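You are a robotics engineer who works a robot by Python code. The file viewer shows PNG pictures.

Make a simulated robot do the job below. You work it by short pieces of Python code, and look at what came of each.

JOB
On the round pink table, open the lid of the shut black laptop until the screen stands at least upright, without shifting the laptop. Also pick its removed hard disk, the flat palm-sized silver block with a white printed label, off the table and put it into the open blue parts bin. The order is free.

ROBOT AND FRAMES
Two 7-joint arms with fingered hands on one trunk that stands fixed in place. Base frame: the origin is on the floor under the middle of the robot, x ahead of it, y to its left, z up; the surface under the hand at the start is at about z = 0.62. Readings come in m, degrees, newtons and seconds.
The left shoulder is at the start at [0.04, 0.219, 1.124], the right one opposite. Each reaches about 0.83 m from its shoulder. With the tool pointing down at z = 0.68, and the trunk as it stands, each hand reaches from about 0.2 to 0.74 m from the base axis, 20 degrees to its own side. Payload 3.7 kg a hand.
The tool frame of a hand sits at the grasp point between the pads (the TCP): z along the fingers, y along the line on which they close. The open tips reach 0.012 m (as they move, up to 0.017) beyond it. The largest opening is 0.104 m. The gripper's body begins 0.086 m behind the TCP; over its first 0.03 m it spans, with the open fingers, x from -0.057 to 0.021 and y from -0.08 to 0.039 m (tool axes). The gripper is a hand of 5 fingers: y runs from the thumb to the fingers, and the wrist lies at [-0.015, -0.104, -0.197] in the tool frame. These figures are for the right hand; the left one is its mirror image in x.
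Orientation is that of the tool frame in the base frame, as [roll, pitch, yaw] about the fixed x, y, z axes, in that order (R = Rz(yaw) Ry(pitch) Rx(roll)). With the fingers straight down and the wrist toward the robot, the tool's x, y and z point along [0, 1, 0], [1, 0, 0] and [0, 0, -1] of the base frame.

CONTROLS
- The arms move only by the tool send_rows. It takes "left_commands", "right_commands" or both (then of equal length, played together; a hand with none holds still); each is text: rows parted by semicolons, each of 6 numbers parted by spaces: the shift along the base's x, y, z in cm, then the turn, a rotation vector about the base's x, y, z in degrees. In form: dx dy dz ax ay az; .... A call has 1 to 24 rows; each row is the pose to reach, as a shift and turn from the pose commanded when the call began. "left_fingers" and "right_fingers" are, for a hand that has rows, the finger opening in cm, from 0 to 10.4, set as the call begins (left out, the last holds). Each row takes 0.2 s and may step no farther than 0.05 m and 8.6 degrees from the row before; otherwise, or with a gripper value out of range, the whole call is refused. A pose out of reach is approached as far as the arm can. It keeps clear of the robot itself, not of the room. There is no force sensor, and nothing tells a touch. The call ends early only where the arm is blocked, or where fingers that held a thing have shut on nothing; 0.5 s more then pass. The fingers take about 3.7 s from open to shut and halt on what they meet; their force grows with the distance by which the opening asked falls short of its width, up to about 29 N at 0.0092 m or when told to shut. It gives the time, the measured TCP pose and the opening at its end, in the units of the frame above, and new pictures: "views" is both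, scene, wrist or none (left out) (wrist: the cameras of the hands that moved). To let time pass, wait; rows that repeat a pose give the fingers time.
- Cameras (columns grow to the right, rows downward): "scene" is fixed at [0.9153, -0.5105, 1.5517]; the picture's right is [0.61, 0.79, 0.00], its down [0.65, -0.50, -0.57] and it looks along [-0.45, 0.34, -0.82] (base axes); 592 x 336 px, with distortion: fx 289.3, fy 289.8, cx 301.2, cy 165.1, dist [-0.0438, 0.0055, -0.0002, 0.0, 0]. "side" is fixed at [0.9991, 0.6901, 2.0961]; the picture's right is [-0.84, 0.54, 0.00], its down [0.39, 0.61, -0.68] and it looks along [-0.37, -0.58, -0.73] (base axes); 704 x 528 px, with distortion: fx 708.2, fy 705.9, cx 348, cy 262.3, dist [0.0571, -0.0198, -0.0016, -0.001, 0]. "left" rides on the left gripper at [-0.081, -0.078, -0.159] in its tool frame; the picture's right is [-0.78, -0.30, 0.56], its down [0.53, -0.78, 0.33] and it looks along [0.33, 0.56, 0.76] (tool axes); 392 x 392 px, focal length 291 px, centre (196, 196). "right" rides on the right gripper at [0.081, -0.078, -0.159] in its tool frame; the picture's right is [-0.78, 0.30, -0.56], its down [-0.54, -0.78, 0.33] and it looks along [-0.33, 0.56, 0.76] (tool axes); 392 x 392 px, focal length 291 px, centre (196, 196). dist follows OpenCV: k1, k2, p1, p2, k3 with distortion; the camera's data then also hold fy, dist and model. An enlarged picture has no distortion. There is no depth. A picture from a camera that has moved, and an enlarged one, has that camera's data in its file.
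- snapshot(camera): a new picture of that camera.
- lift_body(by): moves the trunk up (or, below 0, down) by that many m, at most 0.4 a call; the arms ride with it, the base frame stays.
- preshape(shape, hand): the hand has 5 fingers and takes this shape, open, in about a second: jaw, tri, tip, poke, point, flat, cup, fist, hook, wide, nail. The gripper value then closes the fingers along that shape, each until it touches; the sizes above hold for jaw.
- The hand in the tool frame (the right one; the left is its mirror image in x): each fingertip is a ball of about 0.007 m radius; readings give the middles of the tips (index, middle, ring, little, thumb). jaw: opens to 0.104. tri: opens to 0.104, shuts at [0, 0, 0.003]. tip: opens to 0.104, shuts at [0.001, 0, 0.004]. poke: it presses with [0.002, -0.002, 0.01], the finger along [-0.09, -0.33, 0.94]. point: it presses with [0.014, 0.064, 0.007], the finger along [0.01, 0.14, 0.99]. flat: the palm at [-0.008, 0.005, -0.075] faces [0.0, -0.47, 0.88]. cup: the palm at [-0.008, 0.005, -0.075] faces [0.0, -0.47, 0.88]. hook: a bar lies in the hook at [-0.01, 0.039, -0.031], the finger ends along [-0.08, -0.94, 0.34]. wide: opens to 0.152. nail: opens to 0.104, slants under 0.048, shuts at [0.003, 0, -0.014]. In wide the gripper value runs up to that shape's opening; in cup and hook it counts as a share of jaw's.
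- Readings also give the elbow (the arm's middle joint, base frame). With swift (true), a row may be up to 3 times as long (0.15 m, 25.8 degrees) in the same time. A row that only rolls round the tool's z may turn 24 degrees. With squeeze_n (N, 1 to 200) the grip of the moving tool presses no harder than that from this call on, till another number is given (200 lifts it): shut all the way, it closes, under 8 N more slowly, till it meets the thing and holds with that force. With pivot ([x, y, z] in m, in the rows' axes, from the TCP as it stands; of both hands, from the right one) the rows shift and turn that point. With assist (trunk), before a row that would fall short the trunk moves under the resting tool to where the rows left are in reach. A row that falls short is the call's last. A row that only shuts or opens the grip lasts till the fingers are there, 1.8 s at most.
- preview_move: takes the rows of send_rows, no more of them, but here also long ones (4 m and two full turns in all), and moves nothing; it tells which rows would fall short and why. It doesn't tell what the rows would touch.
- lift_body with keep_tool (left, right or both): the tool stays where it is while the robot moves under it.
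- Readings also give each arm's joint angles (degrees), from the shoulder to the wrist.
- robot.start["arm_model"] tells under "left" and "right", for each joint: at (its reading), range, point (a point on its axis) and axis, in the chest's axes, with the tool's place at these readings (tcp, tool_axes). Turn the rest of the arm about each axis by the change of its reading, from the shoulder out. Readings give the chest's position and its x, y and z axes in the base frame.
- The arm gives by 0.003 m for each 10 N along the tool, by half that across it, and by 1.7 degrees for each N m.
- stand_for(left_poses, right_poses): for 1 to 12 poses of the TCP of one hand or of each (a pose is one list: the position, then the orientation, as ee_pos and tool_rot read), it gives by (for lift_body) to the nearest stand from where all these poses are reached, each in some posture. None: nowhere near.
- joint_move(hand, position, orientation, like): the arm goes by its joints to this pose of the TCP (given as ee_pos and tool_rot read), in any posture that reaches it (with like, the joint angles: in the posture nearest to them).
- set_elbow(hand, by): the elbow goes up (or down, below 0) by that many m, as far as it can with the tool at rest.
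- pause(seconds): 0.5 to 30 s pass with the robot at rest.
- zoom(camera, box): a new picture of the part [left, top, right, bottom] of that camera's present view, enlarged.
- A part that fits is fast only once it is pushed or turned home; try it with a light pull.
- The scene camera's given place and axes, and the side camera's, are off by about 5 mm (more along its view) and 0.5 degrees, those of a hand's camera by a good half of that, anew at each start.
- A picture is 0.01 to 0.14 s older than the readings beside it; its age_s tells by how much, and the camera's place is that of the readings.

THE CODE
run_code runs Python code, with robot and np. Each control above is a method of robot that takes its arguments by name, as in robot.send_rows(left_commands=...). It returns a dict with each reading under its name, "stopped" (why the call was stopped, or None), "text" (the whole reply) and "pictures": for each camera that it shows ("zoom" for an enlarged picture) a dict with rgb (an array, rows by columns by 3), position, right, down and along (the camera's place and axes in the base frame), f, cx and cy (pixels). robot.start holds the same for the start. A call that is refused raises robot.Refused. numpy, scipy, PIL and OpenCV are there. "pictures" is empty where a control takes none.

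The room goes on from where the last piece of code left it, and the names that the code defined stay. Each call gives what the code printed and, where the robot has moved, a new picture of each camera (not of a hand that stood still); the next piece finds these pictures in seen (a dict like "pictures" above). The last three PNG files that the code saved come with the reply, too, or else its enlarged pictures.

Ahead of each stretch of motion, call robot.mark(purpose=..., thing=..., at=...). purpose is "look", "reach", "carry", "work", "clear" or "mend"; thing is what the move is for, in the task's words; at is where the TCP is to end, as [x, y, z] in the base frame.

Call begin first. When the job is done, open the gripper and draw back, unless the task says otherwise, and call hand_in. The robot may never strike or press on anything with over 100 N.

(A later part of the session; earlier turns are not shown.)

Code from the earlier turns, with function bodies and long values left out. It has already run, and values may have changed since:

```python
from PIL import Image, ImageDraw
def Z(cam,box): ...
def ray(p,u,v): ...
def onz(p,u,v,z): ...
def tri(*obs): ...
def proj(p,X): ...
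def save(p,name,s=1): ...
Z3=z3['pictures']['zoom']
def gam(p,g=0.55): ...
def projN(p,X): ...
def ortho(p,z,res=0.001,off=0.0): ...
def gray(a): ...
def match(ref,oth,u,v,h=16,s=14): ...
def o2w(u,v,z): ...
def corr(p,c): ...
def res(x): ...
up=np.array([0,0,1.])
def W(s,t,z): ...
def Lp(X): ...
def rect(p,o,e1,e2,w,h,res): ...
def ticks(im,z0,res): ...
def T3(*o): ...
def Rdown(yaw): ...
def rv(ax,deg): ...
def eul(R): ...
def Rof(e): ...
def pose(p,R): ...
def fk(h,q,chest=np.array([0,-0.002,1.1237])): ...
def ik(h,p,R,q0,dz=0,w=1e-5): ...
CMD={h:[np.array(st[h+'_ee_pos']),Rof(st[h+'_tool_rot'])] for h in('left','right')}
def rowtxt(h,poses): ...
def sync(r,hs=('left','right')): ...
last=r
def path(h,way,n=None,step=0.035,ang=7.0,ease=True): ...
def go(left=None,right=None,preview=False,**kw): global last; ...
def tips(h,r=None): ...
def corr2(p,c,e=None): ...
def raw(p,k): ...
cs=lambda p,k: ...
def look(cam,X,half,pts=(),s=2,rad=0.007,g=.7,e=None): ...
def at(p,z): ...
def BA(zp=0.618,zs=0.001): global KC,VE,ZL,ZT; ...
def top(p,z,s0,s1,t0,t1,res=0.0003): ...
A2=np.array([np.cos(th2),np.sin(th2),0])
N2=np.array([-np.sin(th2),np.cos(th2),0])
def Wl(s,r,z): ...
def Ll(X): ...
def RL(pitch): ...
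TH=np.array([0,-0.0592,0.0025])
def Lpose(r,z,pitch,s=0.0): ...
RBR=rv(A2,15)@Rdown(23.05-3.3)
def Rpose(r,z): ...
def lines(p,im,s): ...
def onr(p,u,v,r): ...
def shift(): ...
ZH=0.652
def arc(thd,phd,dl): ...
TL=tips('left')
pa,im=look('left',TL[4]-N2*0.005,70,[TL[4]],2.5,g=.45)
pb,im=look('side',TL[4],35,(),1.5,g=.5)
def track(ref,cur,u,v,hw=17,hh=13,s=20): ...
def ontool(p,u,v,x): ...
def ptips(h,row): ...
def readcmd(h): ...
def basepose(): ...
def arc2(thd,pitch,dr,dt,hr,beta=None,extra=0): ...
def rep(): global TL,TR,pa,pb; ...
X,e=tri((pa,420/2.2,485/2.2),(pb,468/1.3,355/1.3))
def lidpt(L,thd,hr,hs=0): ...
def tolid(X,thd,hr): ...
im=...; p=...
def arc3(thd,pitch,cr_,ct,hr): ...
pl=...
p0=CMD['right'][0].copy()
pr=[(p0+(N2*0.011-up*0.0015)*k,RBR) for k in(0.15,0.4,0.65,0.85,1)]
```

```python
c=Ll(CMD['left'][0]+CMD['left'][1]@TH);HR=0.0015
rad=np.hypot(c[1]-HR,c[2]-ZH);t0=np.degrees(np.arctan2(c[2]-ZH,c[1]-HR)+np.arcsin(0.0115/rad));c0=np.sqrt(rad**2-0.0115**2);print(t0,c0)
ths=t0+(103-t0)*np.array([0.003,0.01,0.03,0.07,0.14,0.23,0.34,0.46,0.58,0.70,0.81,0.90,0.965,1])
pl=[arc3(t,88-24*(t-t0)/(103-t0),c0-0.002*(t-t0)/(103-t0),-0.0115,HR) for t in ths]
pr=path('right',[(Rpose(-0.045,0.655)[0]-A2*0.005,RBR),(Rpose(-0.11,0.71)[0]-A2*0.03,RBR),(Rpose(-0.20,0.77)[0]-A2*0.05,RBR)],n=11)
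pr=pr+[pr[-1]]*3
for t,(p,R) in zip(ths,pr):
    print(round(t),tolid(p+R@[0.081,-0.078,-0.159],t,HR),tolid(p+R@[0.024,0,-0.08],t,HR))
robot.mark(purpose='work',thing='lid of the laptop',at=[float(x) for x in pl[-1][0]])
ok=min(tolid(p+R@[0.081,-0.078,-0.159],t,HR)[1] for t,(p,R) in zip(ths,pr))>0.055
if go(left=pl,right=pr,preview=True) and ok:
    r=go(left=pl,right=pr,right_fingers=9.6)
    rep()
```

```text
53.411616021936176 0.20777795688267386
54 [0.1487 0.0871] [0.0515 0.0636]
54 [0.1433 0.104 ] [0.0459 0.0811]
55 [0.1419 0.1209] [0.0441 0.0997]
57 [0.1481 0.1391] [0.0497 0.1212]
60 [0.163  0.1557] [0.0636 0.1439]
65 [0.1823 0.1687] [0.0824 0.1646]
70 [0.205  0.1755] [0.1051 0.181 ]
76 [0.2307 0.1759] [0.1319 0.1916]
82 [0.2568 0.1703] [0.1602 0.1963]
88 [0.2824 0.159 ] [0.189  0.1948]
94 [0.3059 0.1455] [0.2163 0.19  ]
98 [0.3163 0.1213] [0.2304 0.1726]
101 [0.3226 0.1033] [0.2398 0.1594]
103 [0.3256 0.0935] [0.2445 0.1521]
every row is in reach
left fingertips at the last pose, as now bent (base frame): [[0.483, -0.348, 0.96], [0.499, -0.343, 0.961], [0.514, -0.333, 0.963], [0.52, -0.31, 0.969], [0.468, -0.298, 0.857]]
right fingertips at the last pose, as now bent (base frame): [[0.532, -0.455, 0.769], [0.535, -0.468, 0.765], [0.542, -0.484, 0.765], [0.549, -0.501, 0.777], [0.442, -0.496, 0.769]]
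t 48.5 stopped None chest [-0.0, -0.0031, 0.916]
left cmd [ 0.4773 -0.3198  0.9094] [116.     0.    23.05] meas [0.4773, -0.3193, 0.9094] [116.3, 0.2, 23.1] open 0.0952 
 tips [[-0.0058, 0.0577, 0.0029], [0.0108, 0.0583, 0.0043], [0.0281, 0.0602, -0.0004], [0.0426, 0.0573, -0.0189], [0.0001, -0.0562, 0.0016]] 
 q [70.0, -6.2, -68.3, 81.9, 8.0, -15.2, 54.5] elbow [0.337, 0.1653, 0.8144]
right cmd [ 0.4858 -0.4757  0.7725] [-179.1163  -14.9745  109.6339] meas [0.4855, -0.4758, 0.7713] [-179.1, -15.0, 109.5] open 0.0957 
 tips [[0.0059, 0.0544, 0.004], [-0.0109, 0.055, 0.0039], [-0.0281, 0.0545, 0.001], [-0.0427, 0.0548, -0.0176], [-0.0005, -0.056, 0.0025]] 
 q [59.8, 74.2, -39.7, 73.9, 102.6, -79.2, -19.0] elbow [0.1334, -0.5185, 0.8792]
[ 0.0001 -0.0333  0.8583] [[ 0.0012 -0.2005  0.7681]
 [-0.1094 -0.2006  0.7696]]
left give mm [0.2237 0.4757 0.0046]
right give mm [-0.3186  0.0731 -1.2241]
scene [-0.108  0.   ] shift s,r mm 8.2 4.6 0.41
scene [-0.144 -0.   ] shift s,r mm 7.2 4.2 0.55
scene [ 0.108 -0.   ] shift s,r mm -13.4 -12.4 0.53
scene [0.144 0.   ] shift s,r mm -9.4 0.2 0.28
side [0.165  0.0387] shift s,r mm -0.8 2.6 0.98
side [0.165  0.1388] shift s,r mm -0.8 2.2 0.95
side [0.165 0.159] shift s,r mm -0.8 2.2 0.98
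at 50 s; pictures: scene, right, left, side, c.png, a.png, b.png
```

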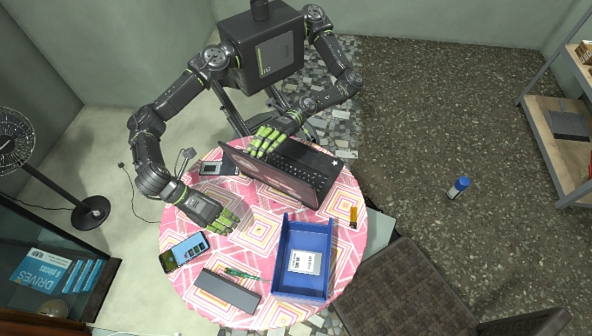

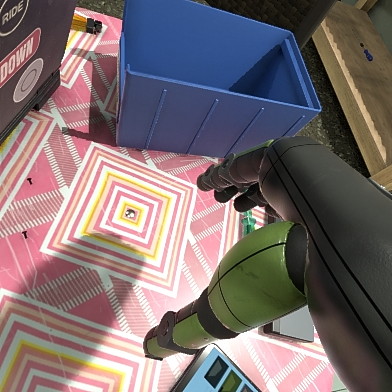

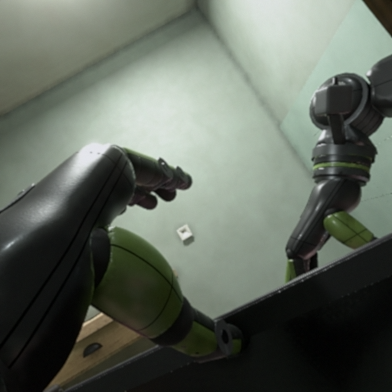

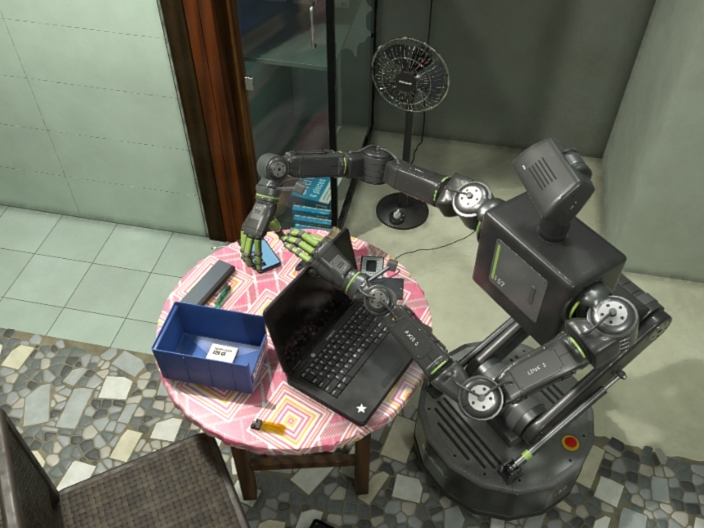

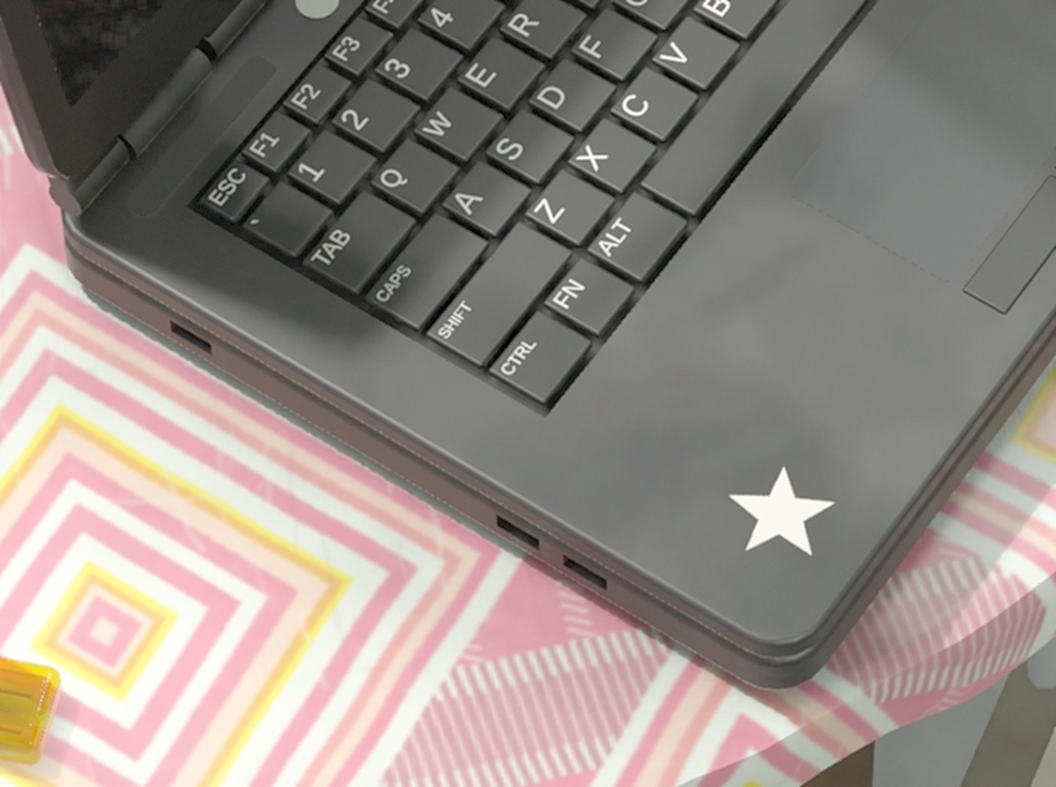

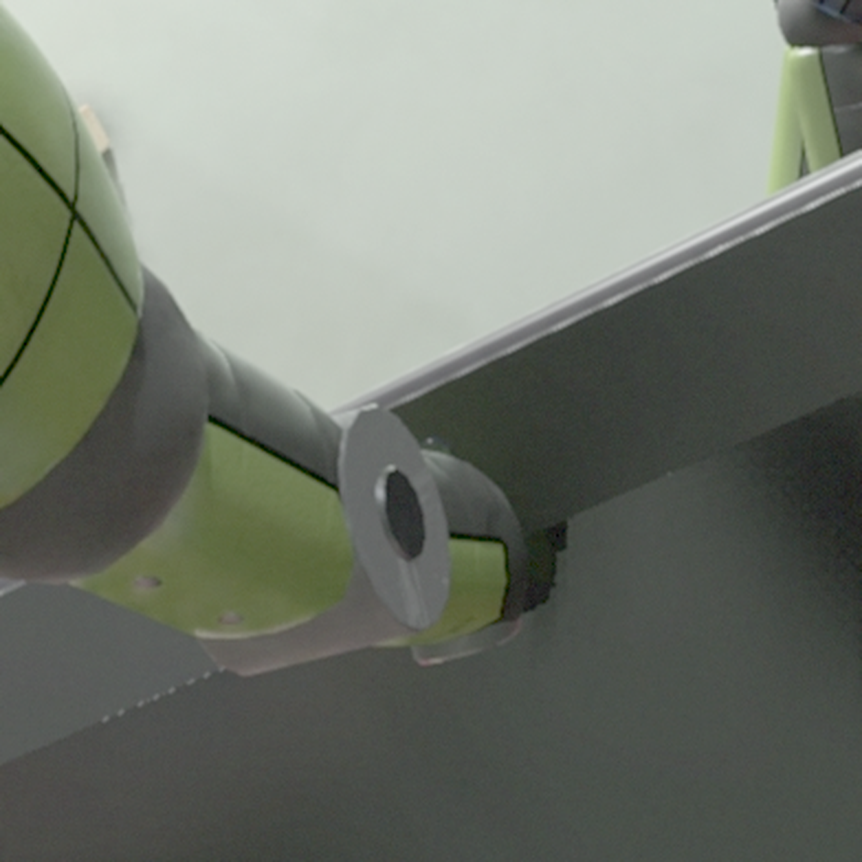

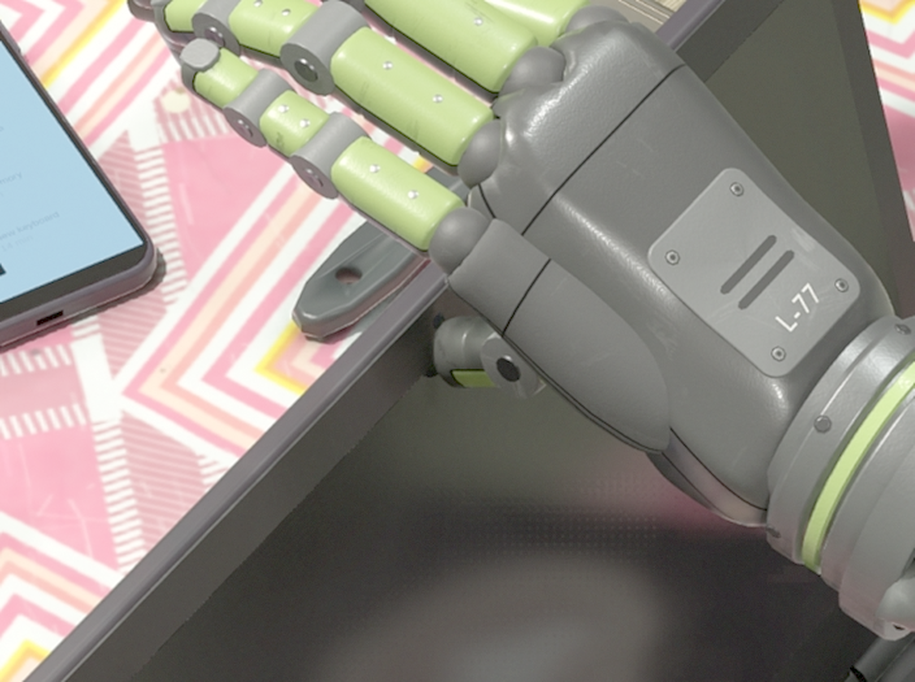

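```python
pe=CMD['left'][0]+N2*0.16+up*0.04
robot.mark(purpose='clear',thing='lid of the laptop',at=[float(x) for x in pe])
pl=path('left',[(pe,CMD['left'][1])],n=7)
if go(left=pl,preview=True): r=go(left=pl,left_fingers=10.4)
Fs=cs(Z('side',[140,205,450,460]),'side');Fn=cs(Z('scene',[150,120,380,335]),'scene')
def ov(p,s):
    im=Image.fromarray(gam(p,.7));im=im.resize((int(im.width*s),int(im.height*s)),Image.LANCZOS);dr=ImageDraw.Draw(im)
    for t,c in((90,'red'),(103,'cyan')):
        for ss in np.linspace(-0.16,0.16,17):
            u=proj(p,lidpt([ss,0.219,ZH],t,HR))*s;dr.ellipse([u[0]-1.5,u[1]-1.5,u[0]+1.5,u[1]+1.5],fill=c)
    return im
ov(Fs,1.6).save('a.png');ov(Fn,2.2).save('b.png')
save(np.hstack([Z3['rgb'][:,110:480],Fn['rgb'][:,110:480]]),'c.png',1.8)
_=shift()
```

```text
every row is in reach
left fingertips at the last pose, as now bent (base frame): [[0.42, -0.201, 1.0], [0.437, -0.195, 1.001], [0.451, -0.186, 1.003], [0.458, -0.163, 1.009], [0.405, -0.151, 0.899]]
t 52.6 stopped None chest [0.0005, -0.0017, 0.9163]
left cmd [ 0.4146 -0.1726  0.9494] [116.     0.    23.05] meas [0.4156, -0.1722, 0.9478] [116.0, 0.2, 22.9] open 0.1039 
 tips [[-0.0058, 0.0577, 0.0029], [0.0108, 0.0583, 0.0043], [0.0281, 0.0602, -0.0004], [0.0426, 0.0573, -0.0189], [0.0002, -0.0602, 0.0019]] 
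 q [72.2, 20.2, -66.0, 117.4, 14.7, -26.9, 60.4] elbow [0.3318, 0.3126, 0.8316]
port shift mm (s,r) [-0.8102  2.5745] 0.98
port shift mm (s,r) [-0.8786  2.4262] 0.97
port shift mm (s,r) [-0.9091  2.2745] 0.99
at 53 s; pictures: scene, left, side, a.png, b.png, c.png
```

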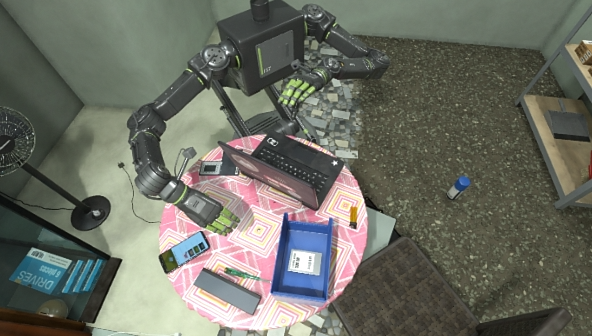

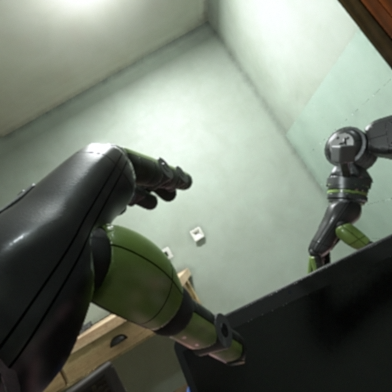

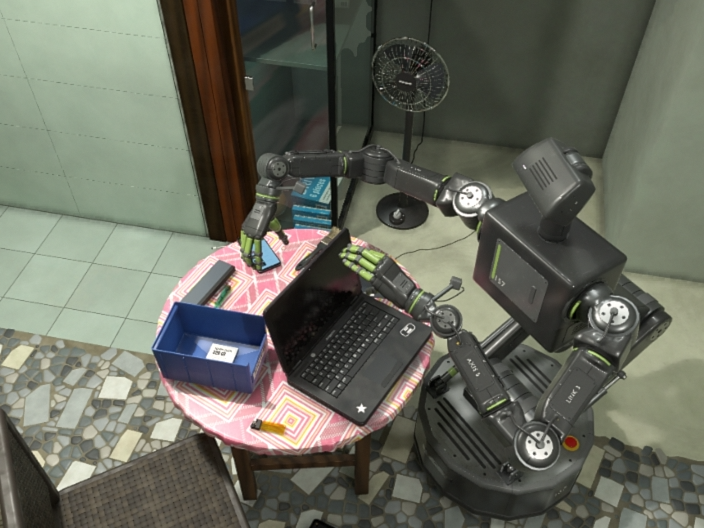

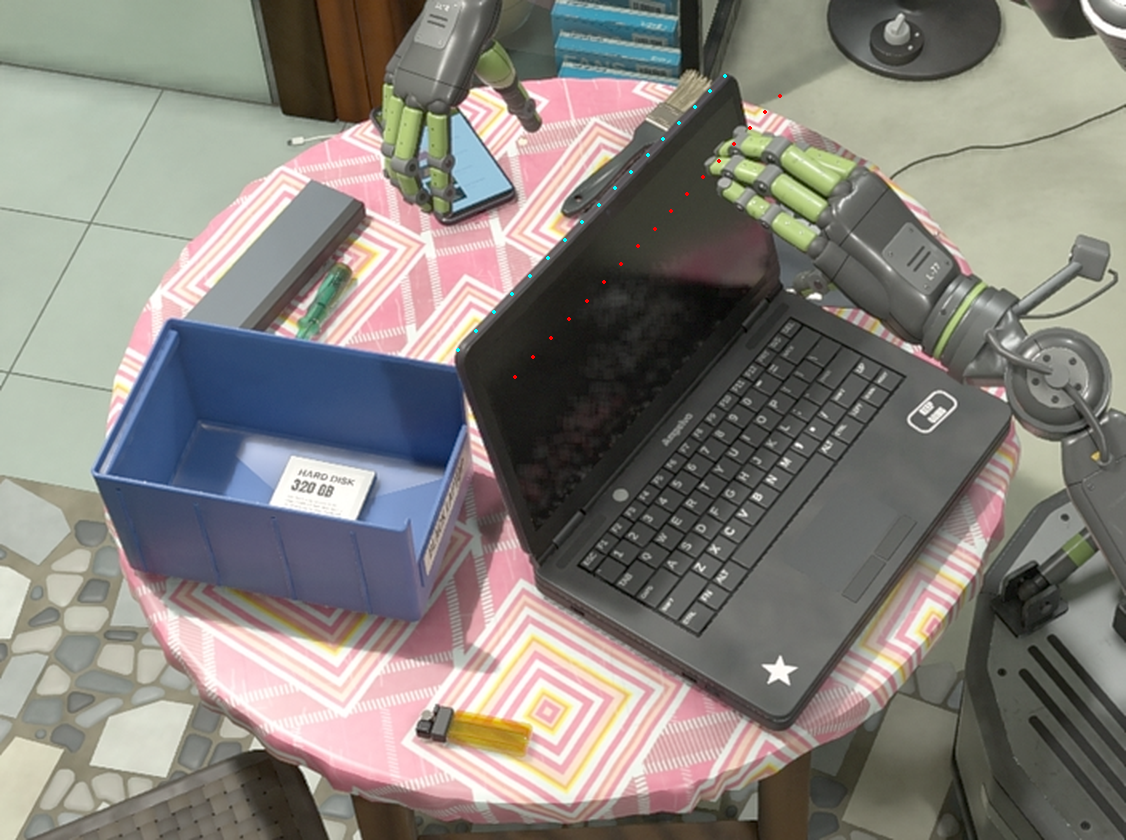

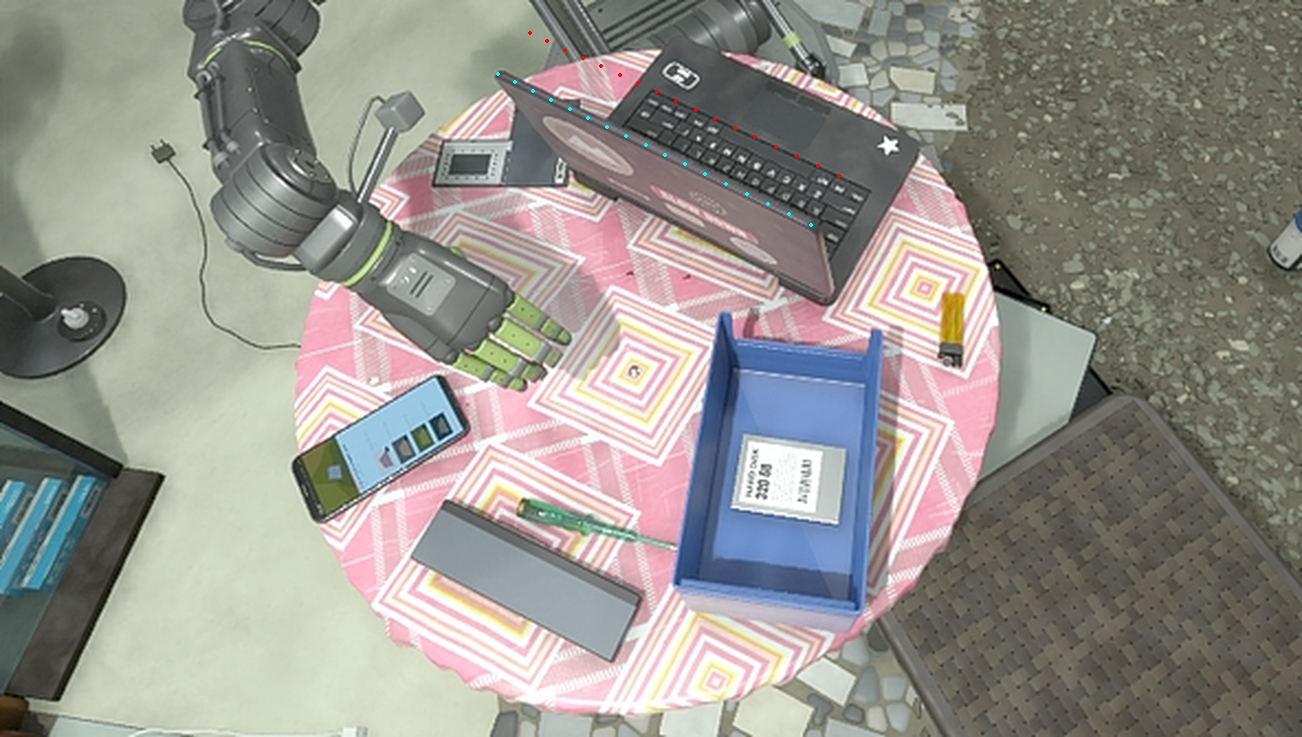

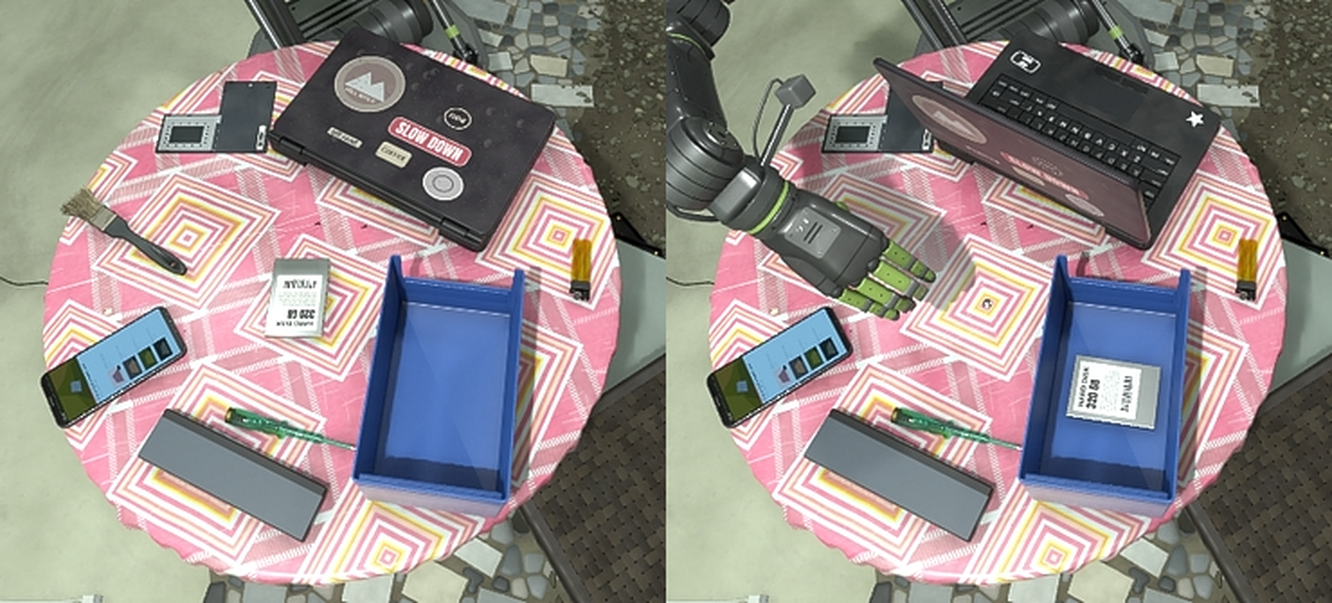

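Request:
hand_in()

```text
Handed in.
```

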